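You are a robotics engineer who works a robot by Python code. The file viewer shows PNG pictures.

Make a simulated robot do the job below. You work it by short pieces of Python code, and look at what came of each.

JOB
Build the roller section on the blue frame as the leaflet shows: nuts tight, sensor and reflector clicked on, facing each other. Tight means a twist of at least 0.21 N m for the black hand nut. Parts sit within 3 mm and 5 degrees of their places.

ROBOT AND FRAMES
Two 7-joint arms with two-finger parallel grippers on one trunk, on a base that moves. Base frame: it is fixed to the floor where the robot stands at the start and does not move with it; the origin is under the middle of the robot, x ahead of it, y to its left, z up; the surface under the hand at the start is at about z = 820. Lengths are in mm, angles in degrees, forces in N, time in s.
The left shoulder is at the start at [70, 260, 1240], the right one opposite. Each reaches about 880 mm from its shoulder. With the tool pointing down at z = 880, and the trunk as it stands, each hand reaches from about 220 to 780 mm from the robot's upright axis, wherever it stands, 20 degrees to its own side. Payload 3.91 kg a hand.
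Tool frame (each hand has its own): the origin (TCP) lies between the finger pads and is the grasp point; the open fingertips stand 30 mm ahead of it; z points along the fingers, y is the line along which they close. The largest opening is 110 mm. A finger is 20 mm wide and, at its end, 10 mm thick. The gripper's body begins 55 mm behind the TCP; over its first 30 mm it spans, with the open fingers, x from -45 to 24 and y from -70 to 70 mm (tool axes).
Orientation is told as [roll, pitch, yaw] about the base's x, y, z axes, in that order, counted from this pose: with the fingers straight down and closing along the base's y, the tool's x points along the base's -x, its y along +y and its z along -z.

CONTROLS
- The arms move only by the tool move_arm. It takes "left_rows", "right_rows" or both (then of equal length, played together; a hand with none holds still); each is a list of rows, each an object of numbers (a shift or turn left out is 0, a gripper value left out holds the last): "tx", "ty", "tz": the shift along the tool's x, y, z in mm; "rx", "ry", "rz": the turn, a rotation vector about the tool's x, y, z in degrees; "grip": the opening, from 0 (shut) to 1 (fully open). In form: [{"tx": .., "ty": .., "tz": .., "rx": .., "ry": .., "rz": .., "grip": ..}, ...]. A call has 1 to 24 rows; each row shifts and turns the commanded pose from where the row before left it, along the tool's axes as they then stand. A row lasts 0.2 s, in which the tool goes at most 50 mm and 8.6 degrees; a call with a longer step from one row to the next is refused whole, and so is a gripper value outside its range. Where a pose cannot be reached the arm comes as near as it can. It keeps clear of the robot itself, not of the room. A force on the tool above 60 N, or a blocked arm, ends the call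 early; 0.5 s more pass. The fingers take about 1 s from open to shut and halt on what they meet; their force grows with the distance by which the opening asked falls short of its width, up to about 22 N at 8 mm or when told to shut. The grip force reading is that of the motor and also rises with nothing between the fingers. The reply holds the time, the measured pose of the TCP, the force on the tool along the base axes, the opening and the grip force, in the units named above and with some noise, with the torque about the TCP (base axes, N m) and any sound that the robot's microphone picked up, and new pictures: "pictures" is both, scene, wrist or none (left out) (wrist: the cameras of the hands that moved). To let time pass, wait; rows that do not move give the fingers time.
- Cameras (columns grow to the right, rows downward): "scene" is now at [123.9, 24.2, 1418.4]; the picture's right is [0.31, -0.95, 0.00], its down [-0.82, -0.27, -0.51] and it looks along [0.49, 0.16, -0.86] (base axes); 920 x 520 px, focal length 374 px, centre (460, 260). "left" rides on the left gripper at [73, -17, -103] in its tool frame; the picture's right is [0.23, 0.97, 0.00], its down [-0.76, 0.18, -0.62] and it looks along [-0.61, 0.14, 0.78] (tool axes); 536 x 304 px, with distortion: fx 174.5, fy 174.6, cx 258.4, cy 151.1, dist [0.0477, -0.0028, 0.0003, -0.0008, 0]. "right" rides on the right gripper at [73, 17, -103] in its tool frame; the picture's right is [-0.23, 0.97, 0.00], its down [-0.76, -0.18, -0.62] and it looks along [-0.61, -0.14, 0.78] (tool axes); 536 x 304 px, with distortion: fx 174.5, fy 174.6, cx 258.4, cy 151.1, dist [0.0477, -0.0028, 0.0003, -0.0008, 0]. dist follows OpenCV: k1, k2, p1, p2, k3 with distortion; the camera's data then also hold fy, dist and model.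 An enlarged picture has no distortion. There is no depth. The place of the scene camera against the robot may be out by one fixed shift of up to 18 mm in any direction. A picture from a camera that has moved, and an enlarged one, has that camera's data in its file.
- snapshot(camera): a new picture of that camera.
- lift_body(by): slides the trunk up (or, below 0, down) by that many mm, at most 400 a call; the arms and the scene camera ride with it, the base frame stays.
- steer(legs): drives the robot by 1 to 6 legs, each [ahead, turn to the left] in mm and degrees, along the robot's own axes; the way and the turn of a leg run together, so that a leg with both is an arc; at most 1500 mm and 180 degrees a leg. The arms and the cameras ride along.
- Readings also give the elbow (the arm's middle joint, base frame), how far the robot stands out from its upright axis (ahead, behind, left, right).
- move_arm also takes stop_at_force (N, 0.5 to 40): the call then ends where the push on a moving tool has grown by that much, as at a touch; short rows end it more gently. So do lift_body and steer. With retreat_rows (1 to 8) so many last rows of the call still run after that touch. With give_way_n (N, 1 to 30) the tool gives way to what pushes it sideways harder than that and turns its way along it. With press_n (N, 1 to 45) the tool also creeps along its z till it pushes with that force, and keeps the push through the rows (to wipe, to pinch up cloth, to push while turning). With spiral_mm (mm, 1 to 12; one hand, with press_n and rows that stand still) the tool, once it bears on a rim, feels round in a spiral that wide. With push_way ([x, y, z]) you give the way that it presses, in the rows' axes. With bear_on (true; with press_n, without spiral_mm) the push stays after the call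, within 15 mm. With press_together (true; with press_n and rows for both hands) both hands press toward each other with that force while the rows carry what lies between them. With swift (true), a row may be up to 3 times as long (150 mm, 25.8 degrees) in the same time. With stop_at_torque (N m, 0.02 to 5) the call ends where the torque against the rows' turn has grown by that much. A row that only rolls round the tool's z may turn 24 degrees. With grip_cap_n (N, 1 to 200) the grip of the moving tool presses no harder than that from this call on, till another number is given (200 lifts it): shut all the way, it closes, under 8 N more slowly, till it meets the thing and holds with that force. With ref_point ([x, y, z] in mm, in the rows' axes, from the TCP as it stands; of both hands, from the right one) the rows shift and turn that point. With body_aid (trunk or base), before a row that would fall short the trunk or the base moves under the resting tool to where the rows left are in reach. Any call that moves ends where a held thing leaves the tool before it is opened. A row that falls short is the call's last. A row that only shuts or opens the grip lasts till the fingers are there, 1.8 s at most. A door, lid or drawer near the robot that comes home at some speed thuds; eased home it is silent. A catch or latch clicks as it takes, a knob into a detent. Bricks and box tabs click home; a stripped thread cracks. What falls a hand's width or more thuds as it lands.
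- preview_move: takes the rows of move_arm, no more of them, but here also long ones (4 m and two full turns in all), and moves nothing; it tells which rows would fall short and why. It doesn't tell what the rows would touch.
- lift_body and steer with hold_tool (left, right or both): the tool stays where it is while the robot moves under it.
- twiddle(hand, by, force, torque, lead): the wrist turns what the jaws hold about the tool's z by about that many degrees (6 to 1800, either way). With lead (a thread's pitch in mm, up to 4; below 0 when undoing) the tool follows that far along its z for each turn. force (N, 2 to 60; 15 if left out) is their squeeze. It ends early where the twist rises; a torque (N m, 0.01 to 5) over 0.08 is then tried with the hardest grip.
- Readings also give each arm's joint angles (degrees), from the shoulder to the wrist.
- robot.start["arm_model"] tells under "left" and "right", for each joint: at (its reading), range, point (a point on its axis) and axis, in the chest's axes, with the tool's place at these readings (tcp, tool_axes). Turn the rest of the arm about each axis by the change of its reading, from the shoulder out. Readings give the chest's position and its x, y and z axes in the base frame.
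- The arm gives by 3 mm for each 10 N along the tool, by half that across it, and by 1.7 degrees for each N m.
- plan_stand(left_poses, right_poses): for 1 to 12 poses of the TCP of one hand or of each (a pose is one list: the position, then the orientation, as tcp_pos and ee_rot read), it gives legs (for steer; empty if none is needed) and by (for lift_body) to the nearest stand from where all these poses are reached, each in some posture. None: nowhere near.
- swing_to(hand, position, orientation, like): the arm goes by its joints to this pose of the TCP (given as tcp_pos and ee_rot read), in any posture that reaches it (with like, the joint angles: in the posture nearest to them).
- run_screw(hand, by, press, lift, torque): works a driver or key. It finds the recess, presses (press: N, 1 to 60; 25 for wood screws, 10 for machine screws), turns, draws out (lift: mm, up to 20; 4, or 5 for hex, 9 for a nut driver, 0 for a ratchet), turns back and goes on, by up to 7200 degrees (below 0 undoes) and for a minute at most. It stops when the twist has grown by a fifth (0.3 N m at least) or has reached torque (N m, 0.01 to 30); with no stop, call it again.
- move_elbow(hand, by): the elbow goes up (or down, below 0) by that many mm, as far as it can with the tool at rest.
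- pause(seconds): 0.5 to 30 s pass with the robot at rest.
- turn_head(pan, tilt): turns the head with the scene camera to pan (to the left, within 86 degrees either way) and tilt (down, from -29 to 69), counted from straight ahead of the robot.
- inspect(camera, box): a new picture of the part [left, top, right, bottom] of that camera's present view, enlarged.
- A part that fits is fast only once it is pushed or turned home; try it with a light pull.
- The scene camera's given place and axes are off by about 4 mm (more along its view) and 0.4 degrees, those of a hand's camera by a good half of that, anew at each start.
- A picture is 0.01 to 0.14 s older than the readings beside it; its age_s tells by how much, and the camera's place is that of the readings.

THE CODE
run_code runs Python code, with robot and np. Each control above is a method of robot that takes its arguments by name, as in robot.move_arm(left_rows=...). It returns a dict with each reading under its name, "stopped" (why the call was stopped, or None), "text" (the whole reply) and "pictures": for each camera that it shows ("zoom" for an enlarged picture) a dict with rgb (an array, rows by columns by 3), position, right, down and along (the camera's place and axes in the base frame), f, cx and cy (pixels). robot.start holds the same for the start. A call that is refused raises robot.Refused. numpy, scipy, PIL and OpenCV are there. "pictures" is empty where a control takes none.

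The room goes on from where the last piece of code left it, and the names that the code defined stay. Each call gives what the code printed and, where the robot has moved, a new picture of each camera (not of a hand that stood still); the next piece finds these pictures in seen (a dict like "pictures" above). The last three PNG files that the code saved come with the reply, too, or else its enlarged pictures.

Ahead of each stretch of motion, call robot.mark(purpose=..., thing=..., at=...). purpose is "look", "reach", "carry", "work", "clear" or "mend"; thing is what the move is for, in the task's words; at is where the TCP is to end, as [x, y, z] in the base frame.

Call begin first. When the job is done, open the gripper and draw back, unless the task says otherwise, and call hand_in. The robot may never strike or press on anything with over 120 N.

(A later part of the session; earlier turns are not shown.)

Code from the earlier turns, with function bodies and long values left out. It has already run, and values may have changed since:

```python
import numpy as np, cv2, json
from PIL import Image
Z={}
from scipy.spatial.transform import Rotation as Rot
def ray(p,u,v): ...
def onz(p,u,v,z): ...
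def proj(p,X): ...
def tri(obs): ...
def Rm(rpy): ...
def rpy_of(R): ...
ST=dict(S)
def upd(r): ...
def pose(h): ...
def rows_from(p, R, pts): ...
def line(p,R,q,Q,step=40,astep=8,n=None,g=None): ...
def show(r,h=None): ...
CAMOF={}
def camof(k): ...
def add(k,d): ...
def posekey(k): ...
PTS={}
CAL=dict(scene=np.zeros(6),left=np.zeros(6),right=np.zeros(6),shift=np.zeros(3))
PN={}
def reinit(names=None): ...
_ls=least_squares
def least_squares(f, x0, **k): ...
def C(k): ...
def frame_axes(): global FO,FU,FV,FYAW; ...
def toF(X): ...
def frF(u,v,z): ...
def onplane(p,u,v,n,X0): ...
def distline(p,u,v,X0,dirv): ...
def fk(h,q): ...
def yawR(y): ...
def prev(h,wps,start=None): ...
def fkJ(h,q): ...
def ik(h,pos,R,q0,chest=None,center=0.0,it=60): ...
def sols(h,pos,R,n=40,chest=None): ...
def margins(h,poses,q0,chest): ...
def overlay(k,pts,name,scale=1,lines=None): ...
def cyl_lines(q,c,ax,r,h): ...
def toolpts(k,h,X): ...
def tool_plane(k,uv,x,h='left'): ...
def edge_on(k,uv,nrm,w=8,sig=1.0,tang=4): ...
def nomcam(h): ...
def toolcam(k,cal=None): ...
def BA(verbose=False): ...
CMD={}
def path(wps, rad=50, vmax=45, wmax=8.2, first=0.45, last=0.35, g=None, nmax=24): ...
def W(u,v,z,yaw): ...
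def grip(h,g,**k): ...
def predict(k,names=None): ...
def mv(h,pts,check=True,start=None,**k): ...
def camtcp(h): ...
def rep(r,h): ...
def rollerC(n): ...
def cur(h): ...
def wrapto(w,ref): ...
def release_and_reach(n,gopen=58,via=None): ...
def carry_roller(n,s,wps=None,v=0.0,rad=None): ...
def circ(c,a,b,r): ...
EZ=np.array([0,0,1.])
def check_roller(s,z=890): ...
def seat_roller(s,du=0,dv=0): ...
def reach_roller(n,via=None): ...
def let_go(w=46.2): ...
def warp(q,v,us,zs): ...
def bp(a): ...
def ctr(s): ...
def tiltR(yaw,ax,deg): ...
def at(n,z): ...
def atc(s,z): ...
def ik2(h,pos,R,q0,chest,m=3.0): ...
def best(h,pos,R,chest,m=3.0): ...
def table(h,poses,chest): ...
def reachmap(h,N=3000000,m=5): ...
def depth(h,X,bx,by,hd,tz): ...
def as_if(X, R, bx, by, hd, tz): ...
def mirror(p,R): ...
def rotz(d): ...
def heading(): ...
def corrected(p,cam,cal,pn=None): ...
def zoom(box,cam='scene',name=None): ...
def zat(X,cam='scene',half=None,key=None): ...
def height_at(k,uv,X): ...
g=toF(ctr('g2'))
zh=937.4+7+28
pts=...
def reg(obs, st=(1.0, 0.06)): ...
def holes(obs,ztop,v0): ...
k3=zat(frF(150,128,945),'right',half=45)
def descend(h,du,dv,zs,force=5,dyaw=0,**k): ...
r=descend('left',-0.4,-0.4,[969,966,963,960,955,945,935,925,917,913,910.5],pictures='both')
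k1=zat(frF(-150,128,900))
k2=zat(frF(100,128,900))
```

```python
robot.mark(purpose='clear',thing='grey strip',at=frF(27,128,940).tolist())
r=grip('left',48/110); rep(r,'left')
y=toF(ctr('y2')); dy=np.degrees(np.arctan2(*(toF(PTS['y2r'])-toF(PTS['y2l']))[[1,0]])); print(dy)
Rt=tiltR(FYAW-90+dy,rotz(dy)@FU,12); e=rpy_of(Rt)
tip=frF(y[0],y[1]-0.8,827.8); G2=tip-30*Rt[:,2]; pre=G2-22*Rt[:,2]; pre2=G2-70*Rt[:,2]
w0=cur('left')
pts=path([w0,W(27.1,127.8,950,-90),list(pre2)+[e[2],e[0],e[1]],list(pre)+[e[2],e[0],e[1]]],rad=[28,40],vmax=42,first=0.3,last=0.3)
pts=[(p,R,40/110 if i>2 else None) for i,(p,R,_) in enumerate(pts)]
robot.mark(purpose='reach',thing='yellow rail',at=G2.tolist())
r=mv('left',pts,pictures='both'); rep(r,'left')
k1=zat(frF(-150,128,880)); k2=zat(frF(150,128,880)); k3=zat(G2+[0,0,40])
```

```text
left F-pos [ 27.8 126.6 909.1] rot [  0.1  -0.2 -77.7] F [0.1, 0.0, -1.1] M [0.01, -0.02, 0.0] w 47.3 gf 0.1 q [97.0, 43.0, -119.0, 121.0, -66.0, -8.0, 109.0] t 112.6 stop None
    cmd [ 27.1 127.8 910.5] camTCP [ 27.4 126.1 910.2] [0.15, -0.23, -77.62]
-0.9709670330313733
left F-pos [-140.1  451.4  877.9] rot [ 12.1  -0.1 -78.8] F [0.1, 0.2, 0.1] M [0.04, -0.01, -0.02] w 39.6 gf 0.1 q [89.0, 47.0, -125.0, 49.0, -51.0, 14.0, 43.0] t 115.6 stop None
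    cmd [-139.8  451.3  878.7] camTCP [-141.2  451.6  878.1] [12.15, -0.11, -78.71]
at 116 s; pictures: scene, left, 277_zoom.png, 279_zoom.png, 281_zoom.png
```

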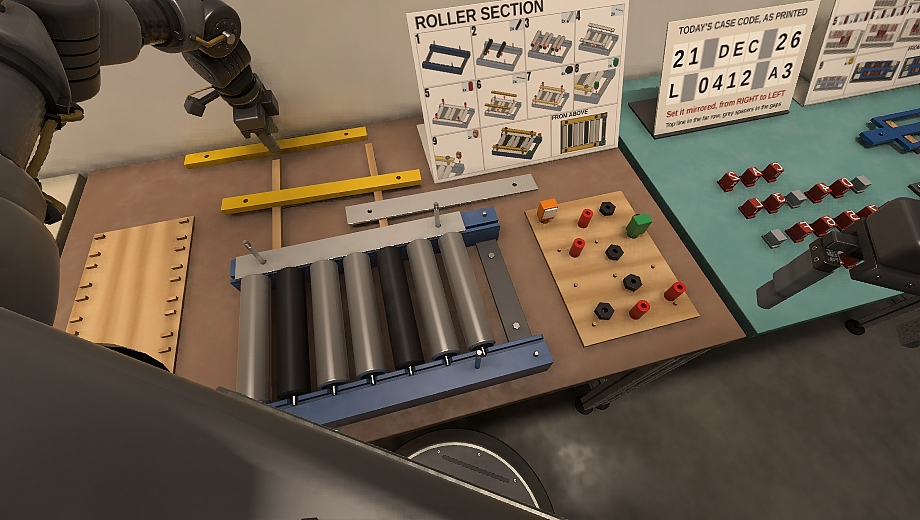

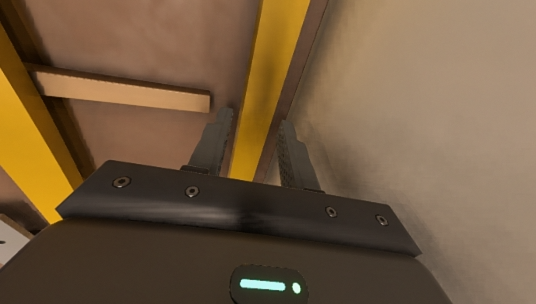

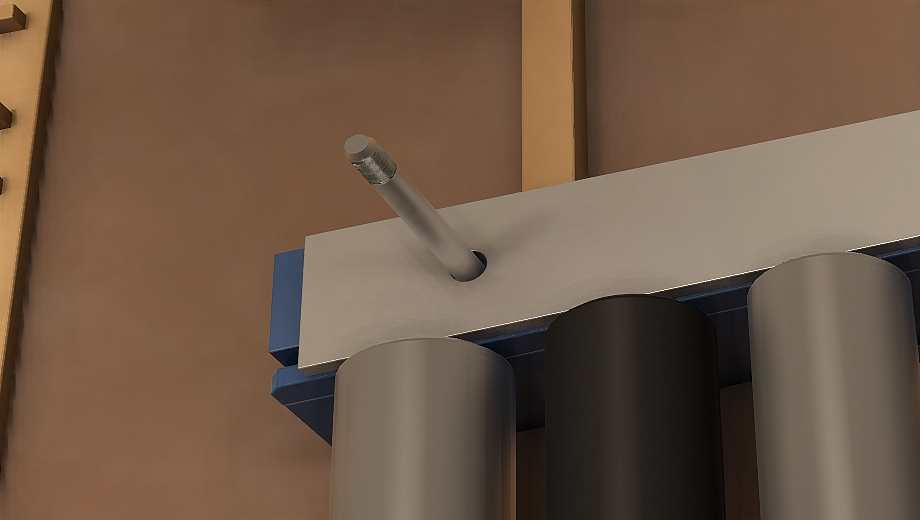

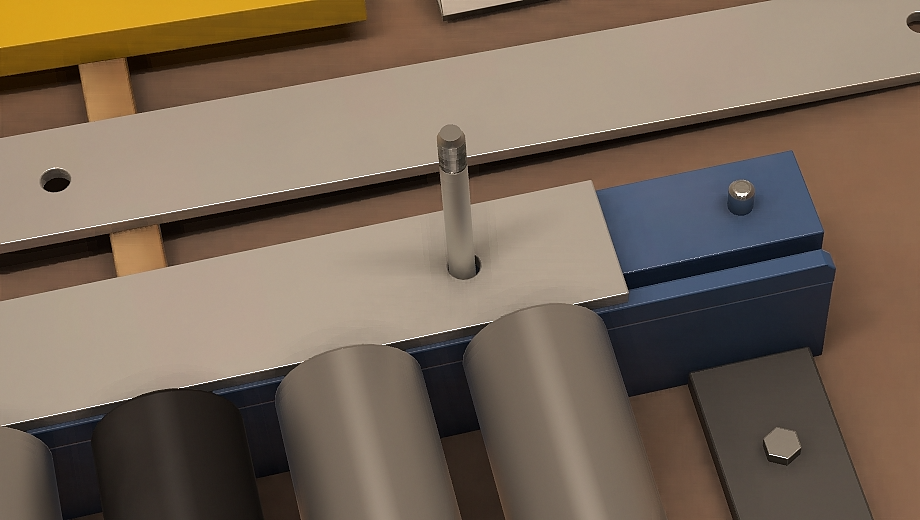

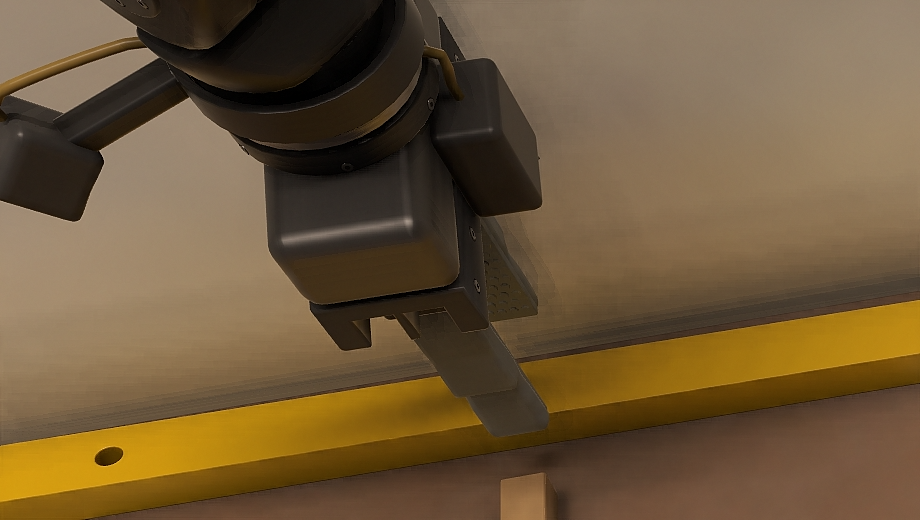

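```python
pts=[(G2-d*Rt[:,2],Rt,None) for d in(17,12,7,3,0)]
robot.mark(purpose='reach',thing='yellow rail',at=G2.tolist())
r=mv('left',pts,stop_at_force=4); rep(r,'left')
if not r['stopped']:
    r=grip('left',0,pictures='both'); rep(r,'left')
k3=zat(G2+[0,0,0])
```

```text
left F-pos [-139.6  455.2  855.7] rot [ 12.1  -0.1 -78.8] F [0.8, 0.7, 0.4] M [0.04, -0.02, 0.02] w 39.6 gf 0.0 q [85.0, 45.0, -125.0, 44.0, -49.0, 16.0, 42.0] t 117.0 stop None
    cmd [-139.8  455.9  857.1] camTCP [-139.6  455.4  856.6] [12.16, -0.12, -78.83]
left F-pos [-139.2  456.5  855.5] rot [ 12.2  -0.1 -78.8] F [-0.6, 0.8, 0.9] M [0.0, -0.05, 0.03] w 30.7 gf 22.7 q [85.0, 45.0, -125.0, 44.0, -49.0, 16.0, 42.0] t 117.8 stop None
    cmd [-139.8  455.9  857.1] camTCP [-140.4  455.5  856.4] [12.16, -0.08, -78.72]
at 118 s; pictures: scene, left, 289_zoom.png
```

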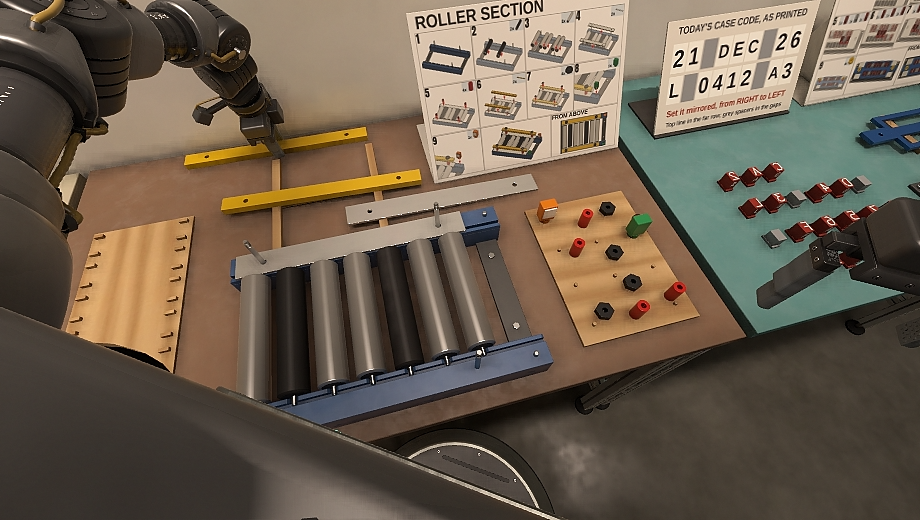

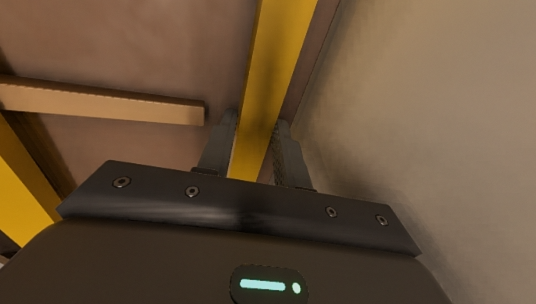

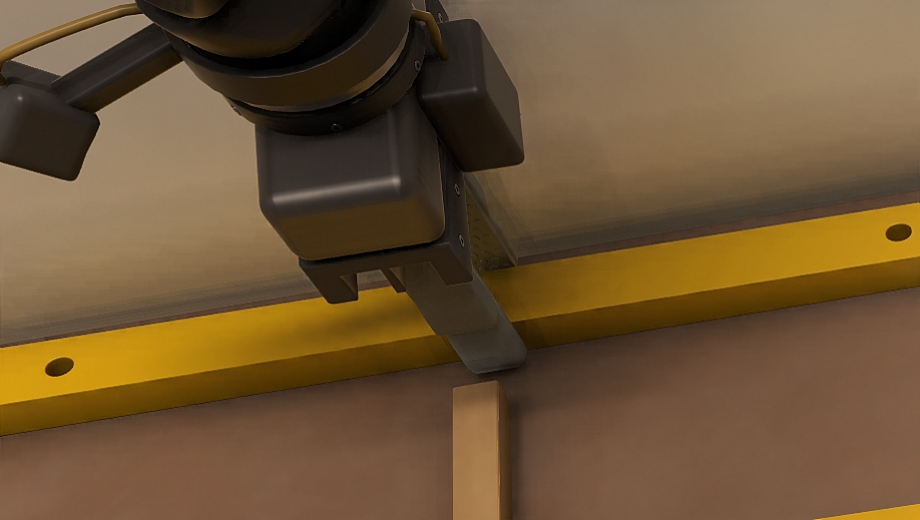

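```python
RM_T=[('g1',atc('g1',856)),('near',frF(27,-128,980)),('nearlo',frF(27,-128,908)),('nr925',frF(150,-128,925)),('nr980',frF(150,-128,980)),('fr',frF(150,128,985)),('sp1',at('sp1',880)),('sp2',at('sp2',880)),('nutA',at('nutA',865)),('pegn',at('peg_n',925)),('pegf',at('peg_f',915))]
for hd in(8,12,16):
    for tz in(1371,1400): print(hd,tz,dict(zip([l for l,x in RM_T],depth('right',[x for l,x in RM_T],0,0,hd,tz).astype(int).tolist())))
RR_T=[('y1',atc('y1',864)),('far',frF(0,128,985)),('fl925',frF(-150,128,925)),('fl985',frF(-150,128,985)),('nl925',frF(-150,-128,925)),('nl985',frF(-150,-128,985)),('sp3',at('sp3',880)),('sp4',at('sp4',880)),('nutB',at('nutB',865)),('nutC',at('nutC',865)),('nutD',at('nutD',865))]
for hd in(34,37,40):
    for tz in(1371,1400): print(hd,tz,dict(zip([l for l,x in RR_T],depth('right',[x for l,x in RR_T],0,0,hd,tz).astype(int).tolist())),'left near',depth('left',[frF(0,-128,975),frF(0,-128,945)],0,0,hd,tz))
wait=np.array([520,410,935.])
pts=path([list(G2)+[e[2],e[0],e[1]],list(G2-62*Rt[:,2])+[e[2],e[0],e[1]],list(wait)+[e[2],e[0],e[1]]],rad=[45],vmax=36,first=0.2,last=0.3)
print(toF(wait),[toF(p).round().tolist() for p,R,g_ in pts])
```

```text
8 1371 {'g1': 10, 'near': 15, 'nearlo': 25, 'nr925': 62, 'nr980': 30, 'fr': 120, 'sp1': 100, 'sp2': 139, 'nutA': 105, 'pegn': 32, 'pegf': 118}
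8 1400 {'g1': -12, 'near': 17, 'nearlo': 34, 'nr925': 83, 'nr980': 46, 'fr': 113, 'sp1': 121, 'sp2': 159, 'nutA': 128, 'pegn': 51, 'pegf': 108}
12 1371 {'g1': 26, 'near': 26, 'nearlo': 39, 'nr925': 51, 'nr980': 16, 'fr': 142, 'sp1': 92, 'sp2': 130, 'nutA': 97, 'pegn': 20, 'pegf': 135}
12 1400 {'g1': 13, 'near': 31, 'nearlo': 49, 'nr925': 71, 'nr980': 32, 'fr': 135, 'sp1': 114, 'sp2': 151, 'nutA': 119, 'pegn': 40, 'pegf': 123}
16 1371 {'g1': 38, 'near': 34, 'nearlo': 53, 'nr925': 40, 'nr980': -2, 'fr': 164, 'sp1': 83, 'sp2': 123, 'nutA': 86, 'pegn': 12, 'pegf': 155}
16 1400 {'g1': 24, 'near': 40, 'nearlo': 62, 'nr925': 57, 'nr980': 20, 'fr': 153, 'sp1': 105, 'sp2': 145, 'nutA': 110, 'pegn': 31, 'pegf': 141}
34 1371 {'y1': -28, 'far': 170, 'fl925': 49, 'fl985': 64, 'nl925': 13, 'nl985': 9, 'sp3': 117, 'sp4': 144, 'nutB': 79, 'nutC': 103, 'nutD': 138} left near [ -8.  -16.4]
34 1400 {'y1': -37, 'far': 169, 'fl925': 39, 'fl985': 59, 'nl925': 12, 'nl985': 14, 'sp3': 139, 'sp4': 164, 'nutB': 102, 'nutC': 125, 'nutD': 152} left near [-15.2  -8.8]
37 1371 {'y1': 0, 'far': 161, 'fl925': 66, 'fl985': 84, 'nl925': 29, 'nl985': 21, 'sp3': 112, 'sp4': 121, 'nutB': 65, 'nutC': 85, 'nutD': 114} left near [-26.6 -28.5]
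37 1400 {'y1': -23, 'far': 170, 'fl925': 55, 'fl985': 78, 'nl925': 29, 'nl985': 24, 'sp3': 133, 'sp4': 141, 'nutB': 91, 'nutC': 111, 'nutD': 137} left near [-28. -27.]
40 1371 {'y1': 17, 'far': 148, 'fl925': 85, 'fl985': 103, 'nl925': 45, 'nl985': 36, 'sp3': 96, 'sp4': 99, 'nutB': 59, 'nutC': 72, 'nutD': 96} left near [-37.6 -36.9]
40 1400 {'y1': -5, 'far': 161, 'fl925': 75, 'fl985': 95, 'nl925': 45, 'nl985': 39, 'sp3': 116, 'sp4': 121, 'nutB': 87, 'nutC': 96, 'nutD': 121} left near [-36.6 -37.6]
[-250.8  204.8  935. ] [[-140.0, 454.0, 864.0], [-140.0, 452.0, 876.0], [-144.0, 438.0, 905.0], [-155.0, 411.0, 920.0], [-169.0, 381.0, 922.0], [-183.0, 352.0, 924.0], [-196.0, 322.0, 927.0], [-210.0, 292.0, 929.0], [-224.0, 262.0, 931.0], [-238.0, 232.0, 933.0], [-247.0, 214.0, 934.0], [-251.0, 205.0, 935.0]]
at 118 s; pictures: none, as the robot has not moved
```

```python
T1=np.array([atc('g1',856),frF(27,-128,980),frF(27,-128,908),frF(-150,128,925),frF(-150,128,985),frF(-150,-128,925),frF(-150,-128,985),frF(150,128,985),at('sp2',880),at('sp3',880),at('sp4',880)])
T2R=np.array([frF(150,-128,925),frF(150,-128,985),at('sp1',880),at('nutA',865),at('nutB',865),frF(150,128,955)])
T2L=np.array([atc('y1',864),frF(0,-128,975),frF(0,-128,940),frF(0,128,985)])
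T3=np.array([frF(-150,128,950),frF(-150,-128,950),frF(-150,-128,985),at('nutC',865),at('nutD',865),at('peg_n',925),at('peg_f',915),frF(500,50,885)])
def arc(st,c,th): a=np.radians((st[2]+th)/2); return (st[0]+c*np.cos(a),st[1]+c*np.sin(a),th)
L0=(-1.5,0.4,-20.8); out=[]
for tz in(1350,1370,1385,1400):
  for c1 in range(0,-131,-15):
    for t1 in range(34,51,4):
        s1=arc(L0,c1,t1); d1=depth('right',T1,*s1,tz).min()
        if d1<15: continue
        for c2 in range(-30,161,15):
            for t2 in range(-10,11,4):
                s2=arc(s1,c2,t2)
                if toF([s2[0],s2[1],0])[1]>-380: continue
                d2=min(depth('right',T2R,*s2,tz).min(),depth('left',T2L,*s2,tz).min())
                if d2<0: continue
                b=max((depth('right',T3,*arc(s2,c3,t3),tz).min(),c3,t3) for c3 in range(0,-141,-20) for t3 in range(30,47,4))
                out.append((round(min(d1,d2,b[0])),tz,round(d1),round(d2),round(b[0]),c1,t1,c2,t2,b[1],b[2]))
out.sort(reverse=True)
for o in out[:15]: print(o)
```

```text
(19, 1385, 31, 19, 27, -120, 46, 120, -6, -140, 46)
(19, 1385, 23, 19, 26, -120, 50, 120, -6, -140, 46)
(18, 1400, 34, 18, 29, -45, 38, 45, -6, -120, 46)
(18, 1400, 31, 18, 30, -30, 38, 30, -6, -120, 46)
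(18, 1400, 26, 18, 30, -30, 34, 30, -6, -120, 46)
(18, 1400, 24, 18, 29, -45, 42, 45, -6, -120, 46)
(18, 1400, 22, 18, 29, -45, 34, 45, -6, -120, 46)
(18, 1400, 20, 18, 30, -30, 42, 30, -6, -120, 46)
(18, 1385, 18, 18, 27, -120, 42, 120, -6, -140, 46)
(17, 1400, 34, 17, 29, -60, 38, 60, -6, -120, 46)
(17, 1400, 33, 17, 29, -60, 42, 60, -6, -120, 46)
(17, 1400, 27, 17, 30, -15, 38, 15, -6, -120, 46)
(17, 1400, 22, 17, 29, -60, 46, 60, -6, -120, 46)
(17, 1400, 19, 17, 30, -15, 34, 15, -6, -120, 46)
(17, 1400, 19, 17, 29, -60, 34, 60, -6, -120, 46)
at 118 s; pictures: none, as the robot has not moved
```

```python
wait=np.array([560,335,935.])
pts=path([list(G2)+[e[2],e[0],e[1]],list(G2-72*Rt[:,2])+[e[2],e[0],e[1]],list(wait)+[e[2],e[0],e[1]]],rad=[45],vmax=34,first=0.2,last=0.3)
robot.mark(purpose='carry',thing='yellow rail',at=wait.tolist())
r=mv('left',pts,pictures='both'); rep(r,'left')
k1=zat(wait+[0,0,-25],half=110); k2=zat(wait+[0,0,-25],'left',half=70)
```

```text
left F-pos [-169.2  226.1  933.6] rot [ 12.1  -0.1 -78.8] F [0.1, 0.4, -1.7] M [-0.02, 0.02, -0.03] w 30.7 gf 22.4 q [106.0, 77.0, -122.0, 118.0, -70.0, -16.0, 72.0] t 120.5 stop None
    cmd [-169.1  228.1  935. ] camTCP [-169.   227.6  932.9] [12.12, -0.11, -78.72]
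at 121 s; pictures: scene, left, 295_zoom.png, 297_zoom.png
```

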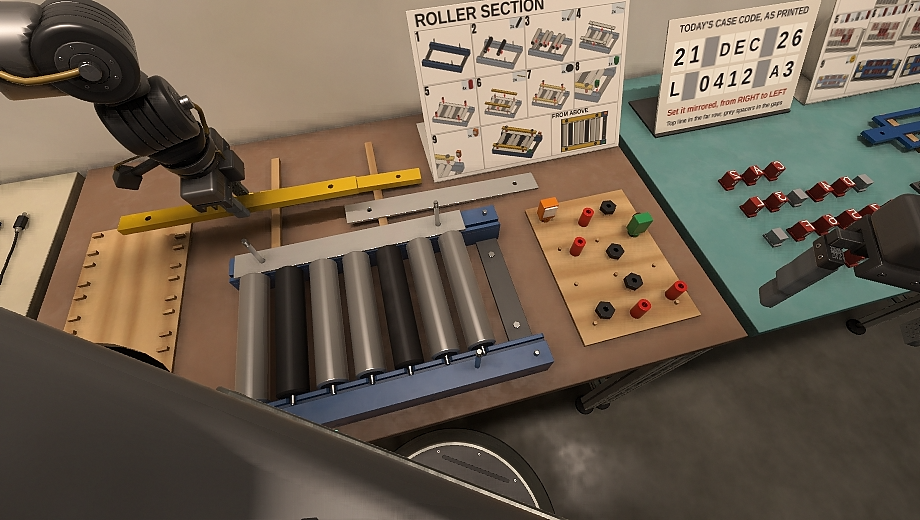

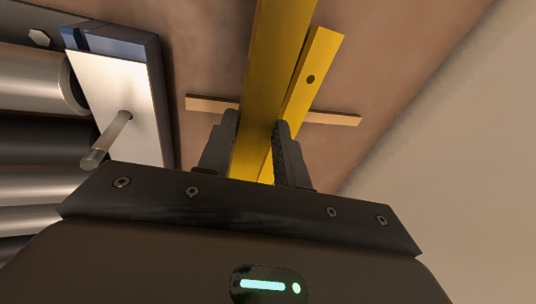

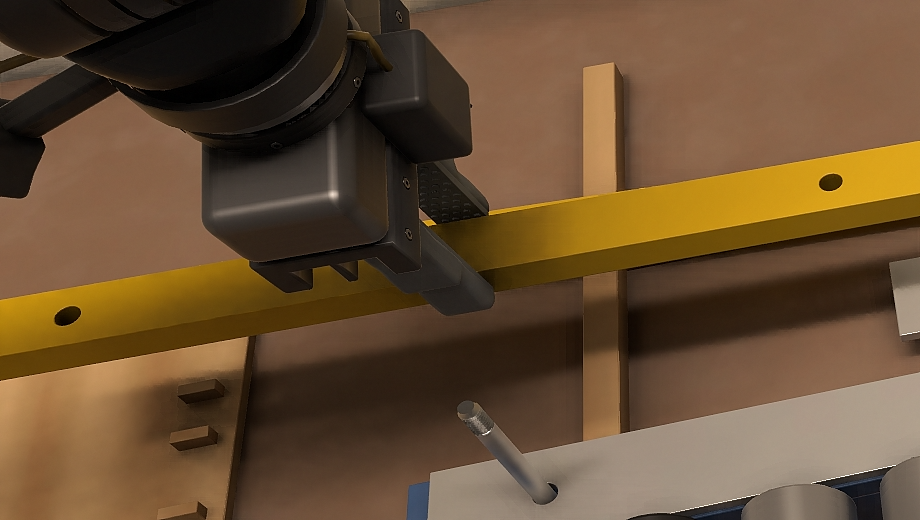

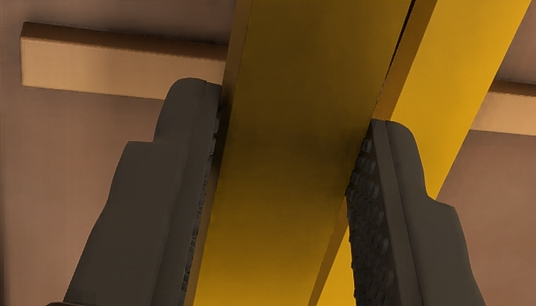

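```python
Z['l_hold0']=Z[k2]
robot.mark(purpose='reach',thing='grey strip',at=atc('g1',900).tolist())
r=upd(robot.lift_body(by=1400-ST['chest position'][2])); print(r['stopped'],r['chest position'],r['left_width'])
r=upd(robot.steer(legs=[[-30,58.7]])); print(r['text'])
r=upd(robot.turn_head(pan=-20,tilt=60)); CMD['left']=None; CMD['right']=None
print(r['robot x, y, heading'],r['chest position'],heading(),r['left_width'])
```

```text
None [-0.1, 0.1, 1402.3] 30.7
time: 126.2
left_tcp_pos: [-23.2, 647.0, 1086.1]
left_ee_rot: [12.2, -0.2, -20.0]
left_ft_force: [0.3, 0.3, -1.4]
left_moment: [0.02, 0.0, 0.01]
left_width: 30.7
left_finger_force: 21.5
left_joint angles: [106.0, 76.5, -122.5, 118.3, -69.4, -16.1, 71.3]
left_elbow: [-266.2, 600.5, 1419.0]
right_tcp_pos: [427.4, 17.5, 1263.3]
right_ee_rot: [0.0, 0.0, 37.9]
right_ft_force: [-0.3, 0.8, 0.4]
right_moment: [0.0, 0.02, 0.0]
right_width: 110.0
right_finger_force: 0.1
right_joint angles: [117.2, 44.0, -94.6, 140.6, -83.8, 23.5, -172.9]
right_elbow: [542.6, -197.7, 1534.3]
trunk travel left (down, up): [-913.0, 27.0]
robot x, y, heading: [-29.2, -2.9, 37.9]
stands out: [454.0, 284.0, 697.0, 569.0]
chest position: [-28.8, -3.0, 1402.6]
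chest axes: [[0.7879, 0.6158, -0.0002], [-0.6158, 0.7879, 0.0003], [0.0004, -0.0001, 1.0]]
head pan, tilt: [18.1, 59.1]
[-29.2, -2.9, 37.9] [-29.2, -2.5, 1402.6] 37.952875510533026 30.7
at 128 s; pictures: scene, right, left
```

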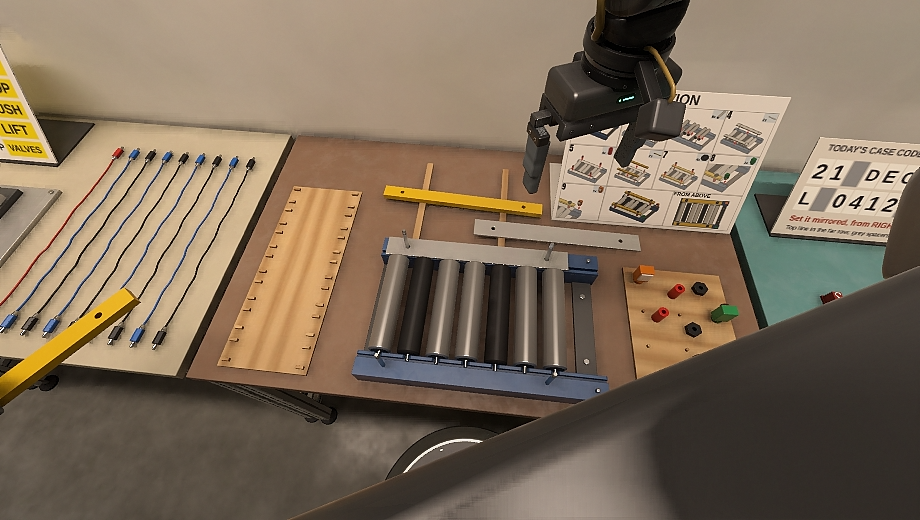

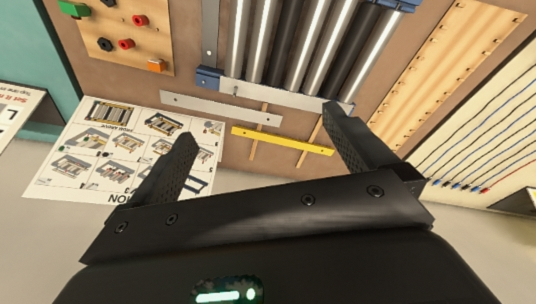

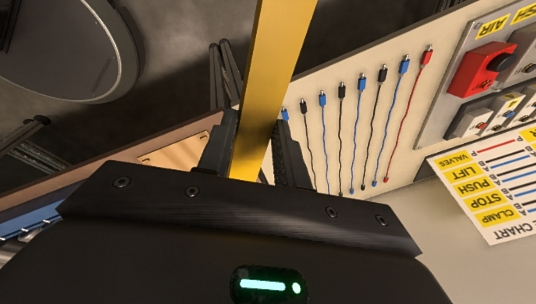

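```python
ka=zat(frF(-150,60,890),half=130); predict(ka)
kb=zat(frF(190,170,870),half=110); predict(kb)
kc=zat(frF(190,-110,890),half=80); predict(kc)
```

```text
s36 bolt_fl 418.9 286.0
s36 bolt_nl 370.1 503.9
s36 c_fil 393.6 187.6
s36 c_fol 403.9 143.3
s36 g1l 786.4 110.8
s36 r2 207.3 449.9
s36 r3 237.8 344.5
s36 r4 266.9 247.4
s36 r5 293.3 159.0
s36 r6 317.0 76.5
s36 st_fl 469.9 118.3
s36 y1r 893.5 35.3
s36 g1_b 722.1 78.1
s36 g1_a 717.0 130.9
s37 bd_fl 706.3 348.6
s37 bolt_fr 537.7 470.7
s37 c_fir 603.0 359.1
s37 c_for 599.0 304.0
s37 g1l 164.3 186.0
s37 g1r 696.6 239.1
s37 peg_f 562.5 319.8
s37 st_fr 412.6 250.7
s37 y1r 290.9 96.7
s37 y1_c 369.5 86.2
s37 g1_d 781.2 281.3
s37 g1_b 88.2 147.4
s37 g1_a 82.2 209.7
s37 y1_d 367.6 127.2
s37 g1_c 770.9 215.0
s38 b_nor 626.3 456.8
s38 bolt_nr 544.5 197.8
s38 c_nir 668.7 323.2
s38 c_nor 678.8 430.8
s38 peg_n 610.6 362.5
s38 pg2 899.8 107.9
s38 st_nr 365.2 269.0
at 128 s; pictures: 304_zoom.png, 306_zoom.png, 308_zoom.png
```

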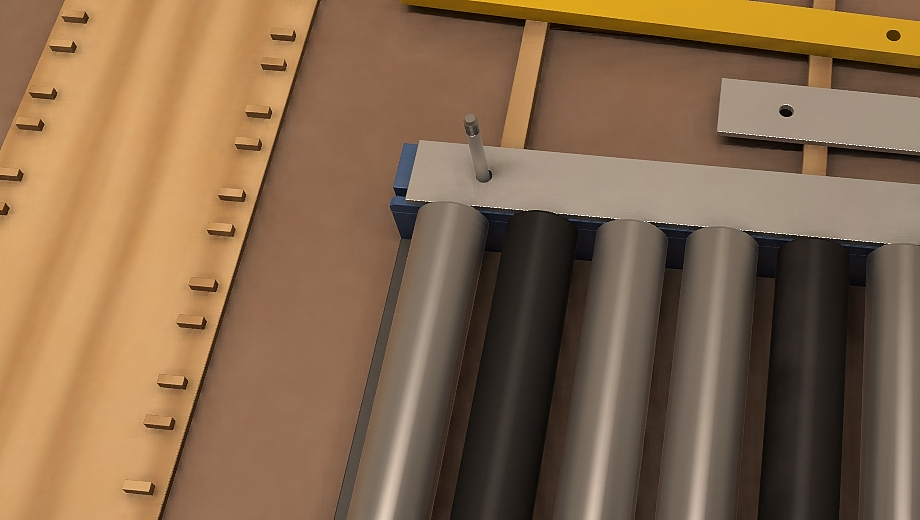

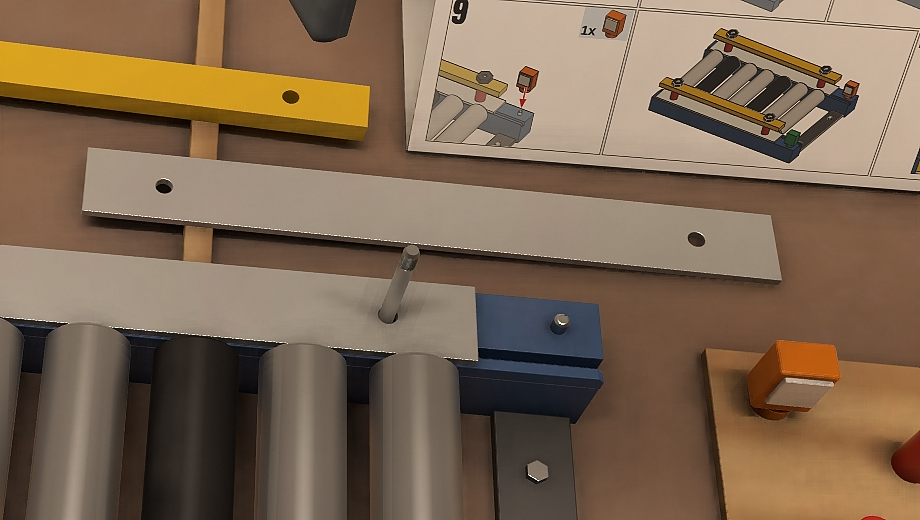

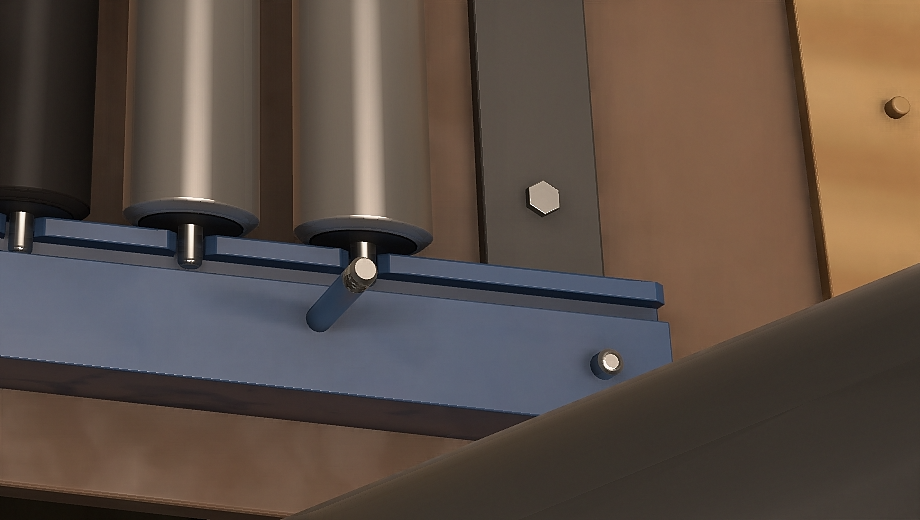

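```python
kd=zat(frF(250,170,850),'right',half=60); predict(kd)
ke=zat(frF(-60,240,870),'right',half=65); predict(ke)
kf=zat(frF(450,60,860),'right',half=62); predict(kf)
```

```text
r39 bd_fl 145.7 87.8
r39 c_fir 240.8 71.9
r39 c_for 239.6 126.5
r39 g1r 148.6 190.2
r39 peg_f 274.1 111.4
r39 st_fr 411.7 171.6
r39 g1_d 79.7 143.0
r39 g1_c 86.5 205.5
r40 c_fil 514.6 50.4
r40 c_fol 491.4 89.9
r40 g1l 159.9 92.3
r40 g2r 115.3 258.2
r40 r6 523.7 157.6
r40 r7 482.5 217.7
r40 st_fl 474.4 93.7
r40 y1l 384.3 222.9
r40 y1r 61.4 148.5
r40 y2r 122.4 300.3
r40 y2_c 76.2 303.1
r40 y1_c 5.8 151.0
r40 g1_b 206.4 125.8
r40 g2_d 73.3 232.9
r40 g1_a 221.3 80.0
r40 y1_b 419.9 245.2
r40 y2_d 81.0 281.8
r40 g2_c 65.4 267.2
r40 y1_a 436.9 220.9
r40 g2_a 455.0 297.7
r40 y1_d 11.9 121.0
r41 bd_fr 181.8 246.5
r41 nutC 258.1 5.7
r41 nutD 242.8 196.7
r41 pg6 460.4 127.2
r41 pg7 318.6 92.0
r41 sp3 381.8 93.5
r41 sp4 320.3 194.5
at 128 s; pictures: 310_zoom.png, 312_zoom.png, 314_zoom.png
```

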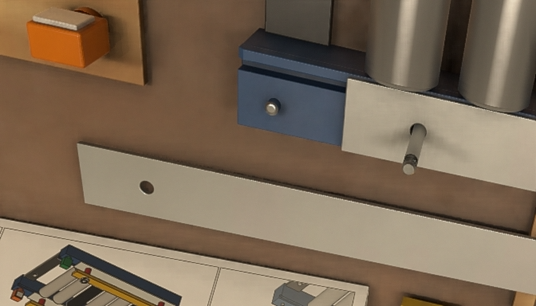

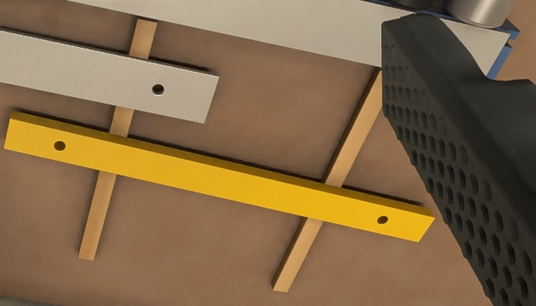

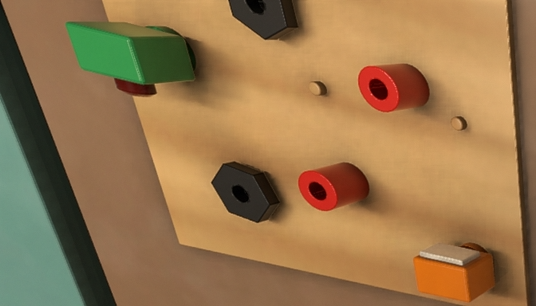

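```python
add(ka,dict(c_fol=(404,143),g1l=(786.5,110.5),st_fl=(470,118),y1r=(893.5,35),g1_b=(722,78),g1_a=(717,131)))
add(kb,dict(bd_fl=(706,349),bolt_fr=(538,470.5),c_fir=(603,359),c_for=(599,304),g1l=(164.5,186),g1r=(696.5,239),peg_f=(562.5,319.5),st_fr=(412.5,250.5),y1r=(291,96.5),g1_d=(781,281),g1_c=(771,215)))
add(kc,dict(bolt_nr=(544.5,197.5),c_nir=(669,323),peg_n=(610.5,362),pg2=(900,107),st_nr=(365,269)))
add(kd,dict(bd_fl=(144,85),c_fir=(238,69),c_for=(238,124),g1r=(147,187.5),peg_f=(272,108.5),st_fr=(409,169),g1_d=(78,141),g1_c=(85,203)))
add(ke,dict(g1l=(158.5,89.5),y1l=(382.5,219.5),y1r=(60,146),y1_c=(4,148),g1_b=(205,123),g1_a=(219,77),y1_b=(418,242),y1_a=(435,218)))
add(kf,dict(bd_fr=(179,243),nutD=(240,193),pg6=(458,124),pg7=(316,89),sp3=(379,89.5),sp4=(317,190.5)))
BA(); print({k[0]:np.round(v,2).tolist() for k,v in PN.items() if k in(posekey(ka),posekey(kd))})
for n in('g1l','g1r','sp1','sp2','sp3','sp4','nutA','nutB','nutC','nutD','st_nl','st_nr','st_fl','st_fr','peg_n','peg_f'): print(n,toF(PTS[n]),end='; ')
print()
def est_cmd(h):
    p1,R1=pose(h); p2,R2=camtcp(h); return ((p1+p2)/2,Rot.from_matrix([R1,R2]).mean().as_matrix())
CMD['right']=est_cmd('right'); CMD['left']=est_cmd('left'); print(CMD['right'][0],rpy_of(CMD['right'][1]))
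e1=(PTS['g1r']-PTS['g1l']); e1/=np.linalg.norm(e1)
xa=e1; za=-EZ-xa*(-EZ@xa); za/=np.linalg.norm(za); Rg1=np.stack([xa,np.cross(za,xa),za],1); eg=rpy_of(Rg1); print(eg)
gtop=ctr('g1')-27.5*e1; G1=gtop+za*(5+1.0-30)
pre=G1-28*za
pts=path([cur('right'),list(G1+[-25,-40,130])+[eg[2],eg[0],eg[1]],list(pre)+[eg[2],eg[0],eg[1]]],rad=[70],first=0.4,last=0.3,g=56/110)
print(len(pts),robot.preview_move(right_rows=rows_from(*CMD['right'],pts))['text'])
```

```text
cost 54.8 n 256 rr 21.89
{'scene': [-3.19, -0.46, 4.33, 0.1, -0.21, -0.22], 'left': [2.67, -0.71, 0.49, 0.05, 0.11, -0.32], 'right': [2.26, -3.6, -0.38, 0.07, 0.09, 0.14], 'shift': [7.13, -3.52, -13.02]}
FO [372.8 121.5   0. ] 12.175728614859331 sd [0.5 0.5 1.1] ztop 870.2769305822375 820.6272489101858
{'right': [-0.05, 0.49, 0.78, 0.08, -0.06, 0.01], 'scene': [-0.04, -0.01, 0.01, -0.0, 0.0, 0.0]}
g1l [ 33.7 222.2 838.8]; g1r [333.4 225.8 827. ]; sp1 [435.8 -99.8 862.6]; sp2 [510.3 -84.6 862.6]; sp3 [386.   38.4 862.6]; sp4 [428.3  95.4 862.6]; nutA [383.2 -84.7 842.1]; nutB [454.3 -47.8 842.1]; nutC [452.3  16.3 842. ]; nutD [485.  112.4 842.1]; st_nl [-150.3 -128.2  937.2]; st_nr [ 150.1 -128.   937.2]; st_fl [-150.   128.3  937.2]; st_fr [150.1 127.8 937.2]; peg_n [ 237.7 -133.5  879.2]; peg_f [237.8 132.7 879.2]; 
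[ 427.3   16.7 1263. ] [ 0.   0.  37.9]
[ -0.   -2.3 102.9]
13 right hand would fall short: row 1, 2, 3, 4, 5, 6, 7, 8, 9, 10, 11, 12, 13 (row 1: joint 5, 7 at its end (1 is at the shoulder); short by 15.0 mm and 3.0 degrees; another posture of the arm reaches the last pose; with body_aid the robot looks for a place from which the rows are in reach)
at 128 s; pictures: scene
```

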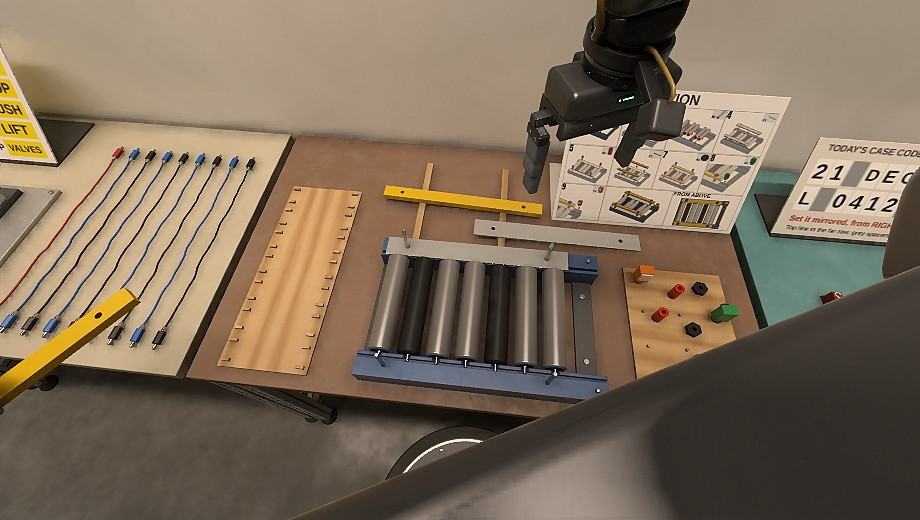

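```python
xa=-e1; za=-EZ-xa*(-EZ@xa); za/=np.linalg.norm(za); Rg1=np.stack([xa,np.cross(za,xa),za],1); eg=rpy_of(Rg1); print(eg)
gtop=ctr('g1')-27.5*e1; G1=gtop+za*(5+1.0-30)
pre=G1-30*za; print(toF(G1))
pts=path([cur('right'),list(G1+[-6,-2,125])+[eg[2],eg[0],eg[1]],list(pre)+[eg[2],eg[0],eg[1]]],rad=[70],first=0.4,last=0.3,g=56/110)
pv=robot.preview_move(right_rows=rows_from(*CMD['right'],pts))['text']; print(len(pts),pv)
if 'would fall' not in pv:
    robot.mark(purpose='reach',thing='grey strip',at=G1.tolist())
    r=mv('right',pts,check=False,pictures='both'); rep(r,'right')
```

```text
[  0.    2.3 -77.1]
[157.  223.7 857.9]
18 every row is in reach
right F-pos [156.5 222.5 886.6] rot [ -0.3   2.2 -76.8] F [-0.6, 1.5, -0.2] M [0.0, 0.0, 0.0] w 55.9 gf 0.1 q [73.0, 40.0, -116.0, 73.0, -49.0, -1.0, -120.0] t 131.8 stop None
    cmd [158.2 223.7 887.9] camTCP [159.4 224.7 887. ] [-0.13, 2.09, -76.84]
at 132 s; pictures: scene, right
```

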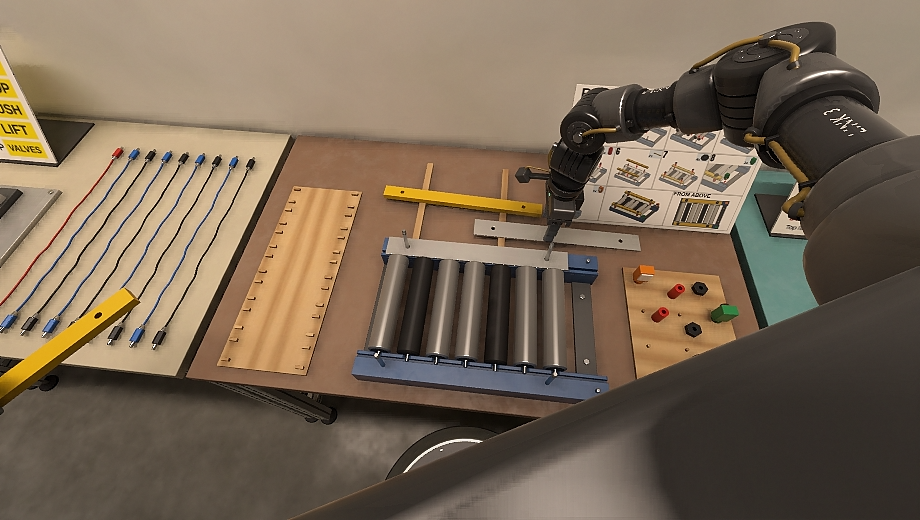

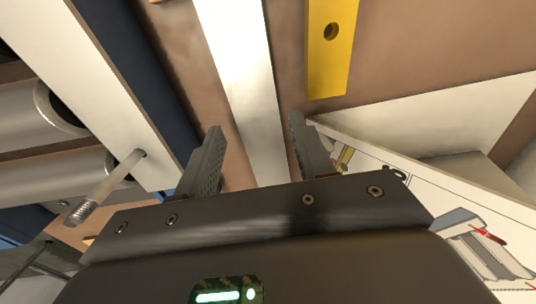

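```python
kd=zat(PTS['y1r']+25*FU,'right',half=75); predict(kd)
ke=zat(PTS['st_fr'],'right',half=50); predict(ke)
kf=zat(gtop-15*FU,'right',half=100)
w_=np.cross(EZ,e1); overlay(kf,{},'o1.png',2,[np.array([gtop+s*22*w_+t*e1 for t in(-90,0,90)]) for s in(-1,1)])
Image.fromarray(np.hstack([Z[kd]['rgb'],Z[ke]['rgb']])).save('o2.png')
```

```text
r42 y1r 272.4 9.5
r42 y1_c 326.1 233.6
r42 y1_d 191.0 255.4
r43 b_nor 117.6 112.8
r43 bolt_nr 239.6 58.1
r43 c_nir 31.5 266.6
r43 pg1 465.4 295.8
r43 st_fr 262.8 152.9
at 132 s; pictures: o1.png, o2.png
```

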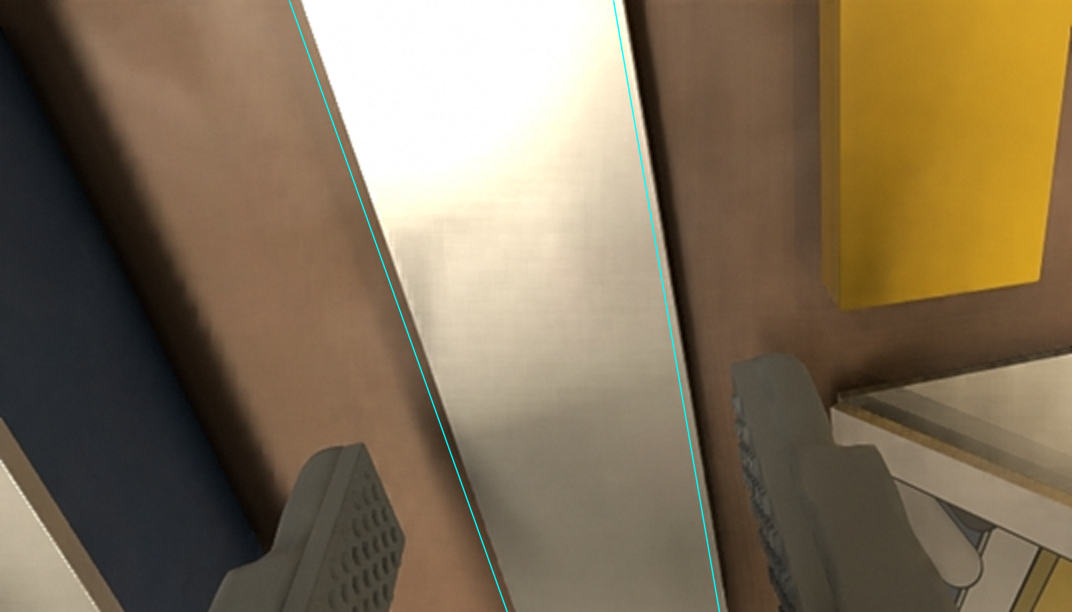

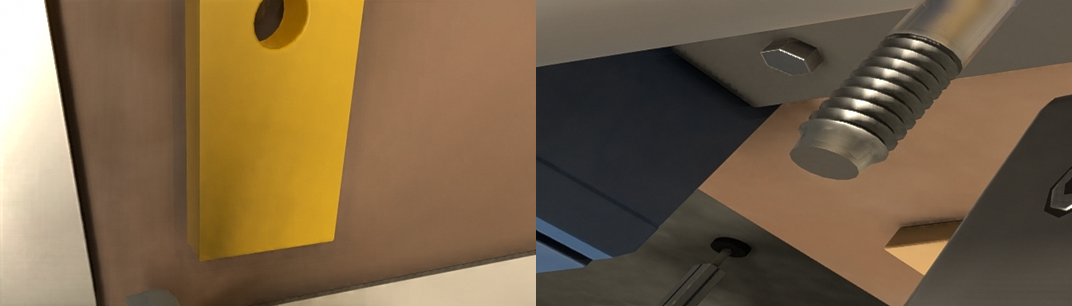

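```python
add(kd,dict(y1r=(280,19),y1_c=(334,241),y1_d=(199,261))); add(ke,dict(st_fr=(824-536,163),bolt_nr=(786-536,61)))
robot.mark(purpose='reach',thing='grey strip',at=G1.tolist())
r=mv('right',[(G1-d*za+0.3*FV,Rg1,None) for d in(20,9,3,0)]); rep(r,'right')
zh=937.2+7+29
pts=path([list(G1+0.3*FV)+[eg[2],eg[0],eg[1]],list(G1+[0,0,135])+[eg[2],0,0],W(-27.5,-128.1,zh+14,-90),W(-27.5,-128.1,zh,-90)],rad=[55,13],vmax=42,first=0.25,last=0.2)
pv=robot.preview_move(right_rows=rows_from(*CMD['right'],pts))['text']; print(len(pts),pv)
if 'would fall' not in pv:
    r=grip('right',0); rep(r,'right')
    robot.mark(purpose='carry',thing='grey strip',at=pts[-1][0].tolist())
    r=mv('right',pts,check=False,pictures='both'); rep(r,'right')
    k1=zat(frF(-160,-128,945)); k2=zat(frF(180,-118,945))
```

```text
right F-pos [157.1 223.1 858.3] rot [ -0.3   2.2 -76.8] F [0.0, 1.4, 0.5] M [0.01, -0.02, 0.02] w 55.9 gf 0.1 q [70.0, 37.0, -117.0, 67.0, -46.0, 0.0, -122.0] t 132.9 stop None
    cmd [157.  224.  857.9] camTCP [158.  224.3 857.9] [-0.26, 2.04, -76.87]
16 every row is in reach
right F-pos [156.8 222.9 858.5] rot [ -0.2   2.2 -77.2] F [-1.0, -0.2, 0.5] M [-0.04, 0.02, 0.01] w 43.6 gf 21.8 q [70.0, 37.0, -116.0, 67.0, -47.0, 0.0, -121.0] t 133.8 stop None
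    cmd [157.  224.  857.9] camTCP [155.8 221.8 858.7] [-0.21, 2.02, -77.22]
right F-pos [ -30.3 -128.4  973.7] rot [ -0.3   0.  -77.8] F [0.1, -0.4, -1.5] M [0.01, 0.03, 0.01] w 43.6 gf 22.1 q [80.0, -0.0, -120.0, 124.0, -70.0, -25.0, -32.0] t 137.7 stop None
    cmd [ -27.5 -128.1  973.2] camTCP [ -27.6 -128.7  972.5] [-0.27, -0.06, -78.07]
at 138 s; pictures: scene, right, 338_zoom.png, 340_zoom.png
```

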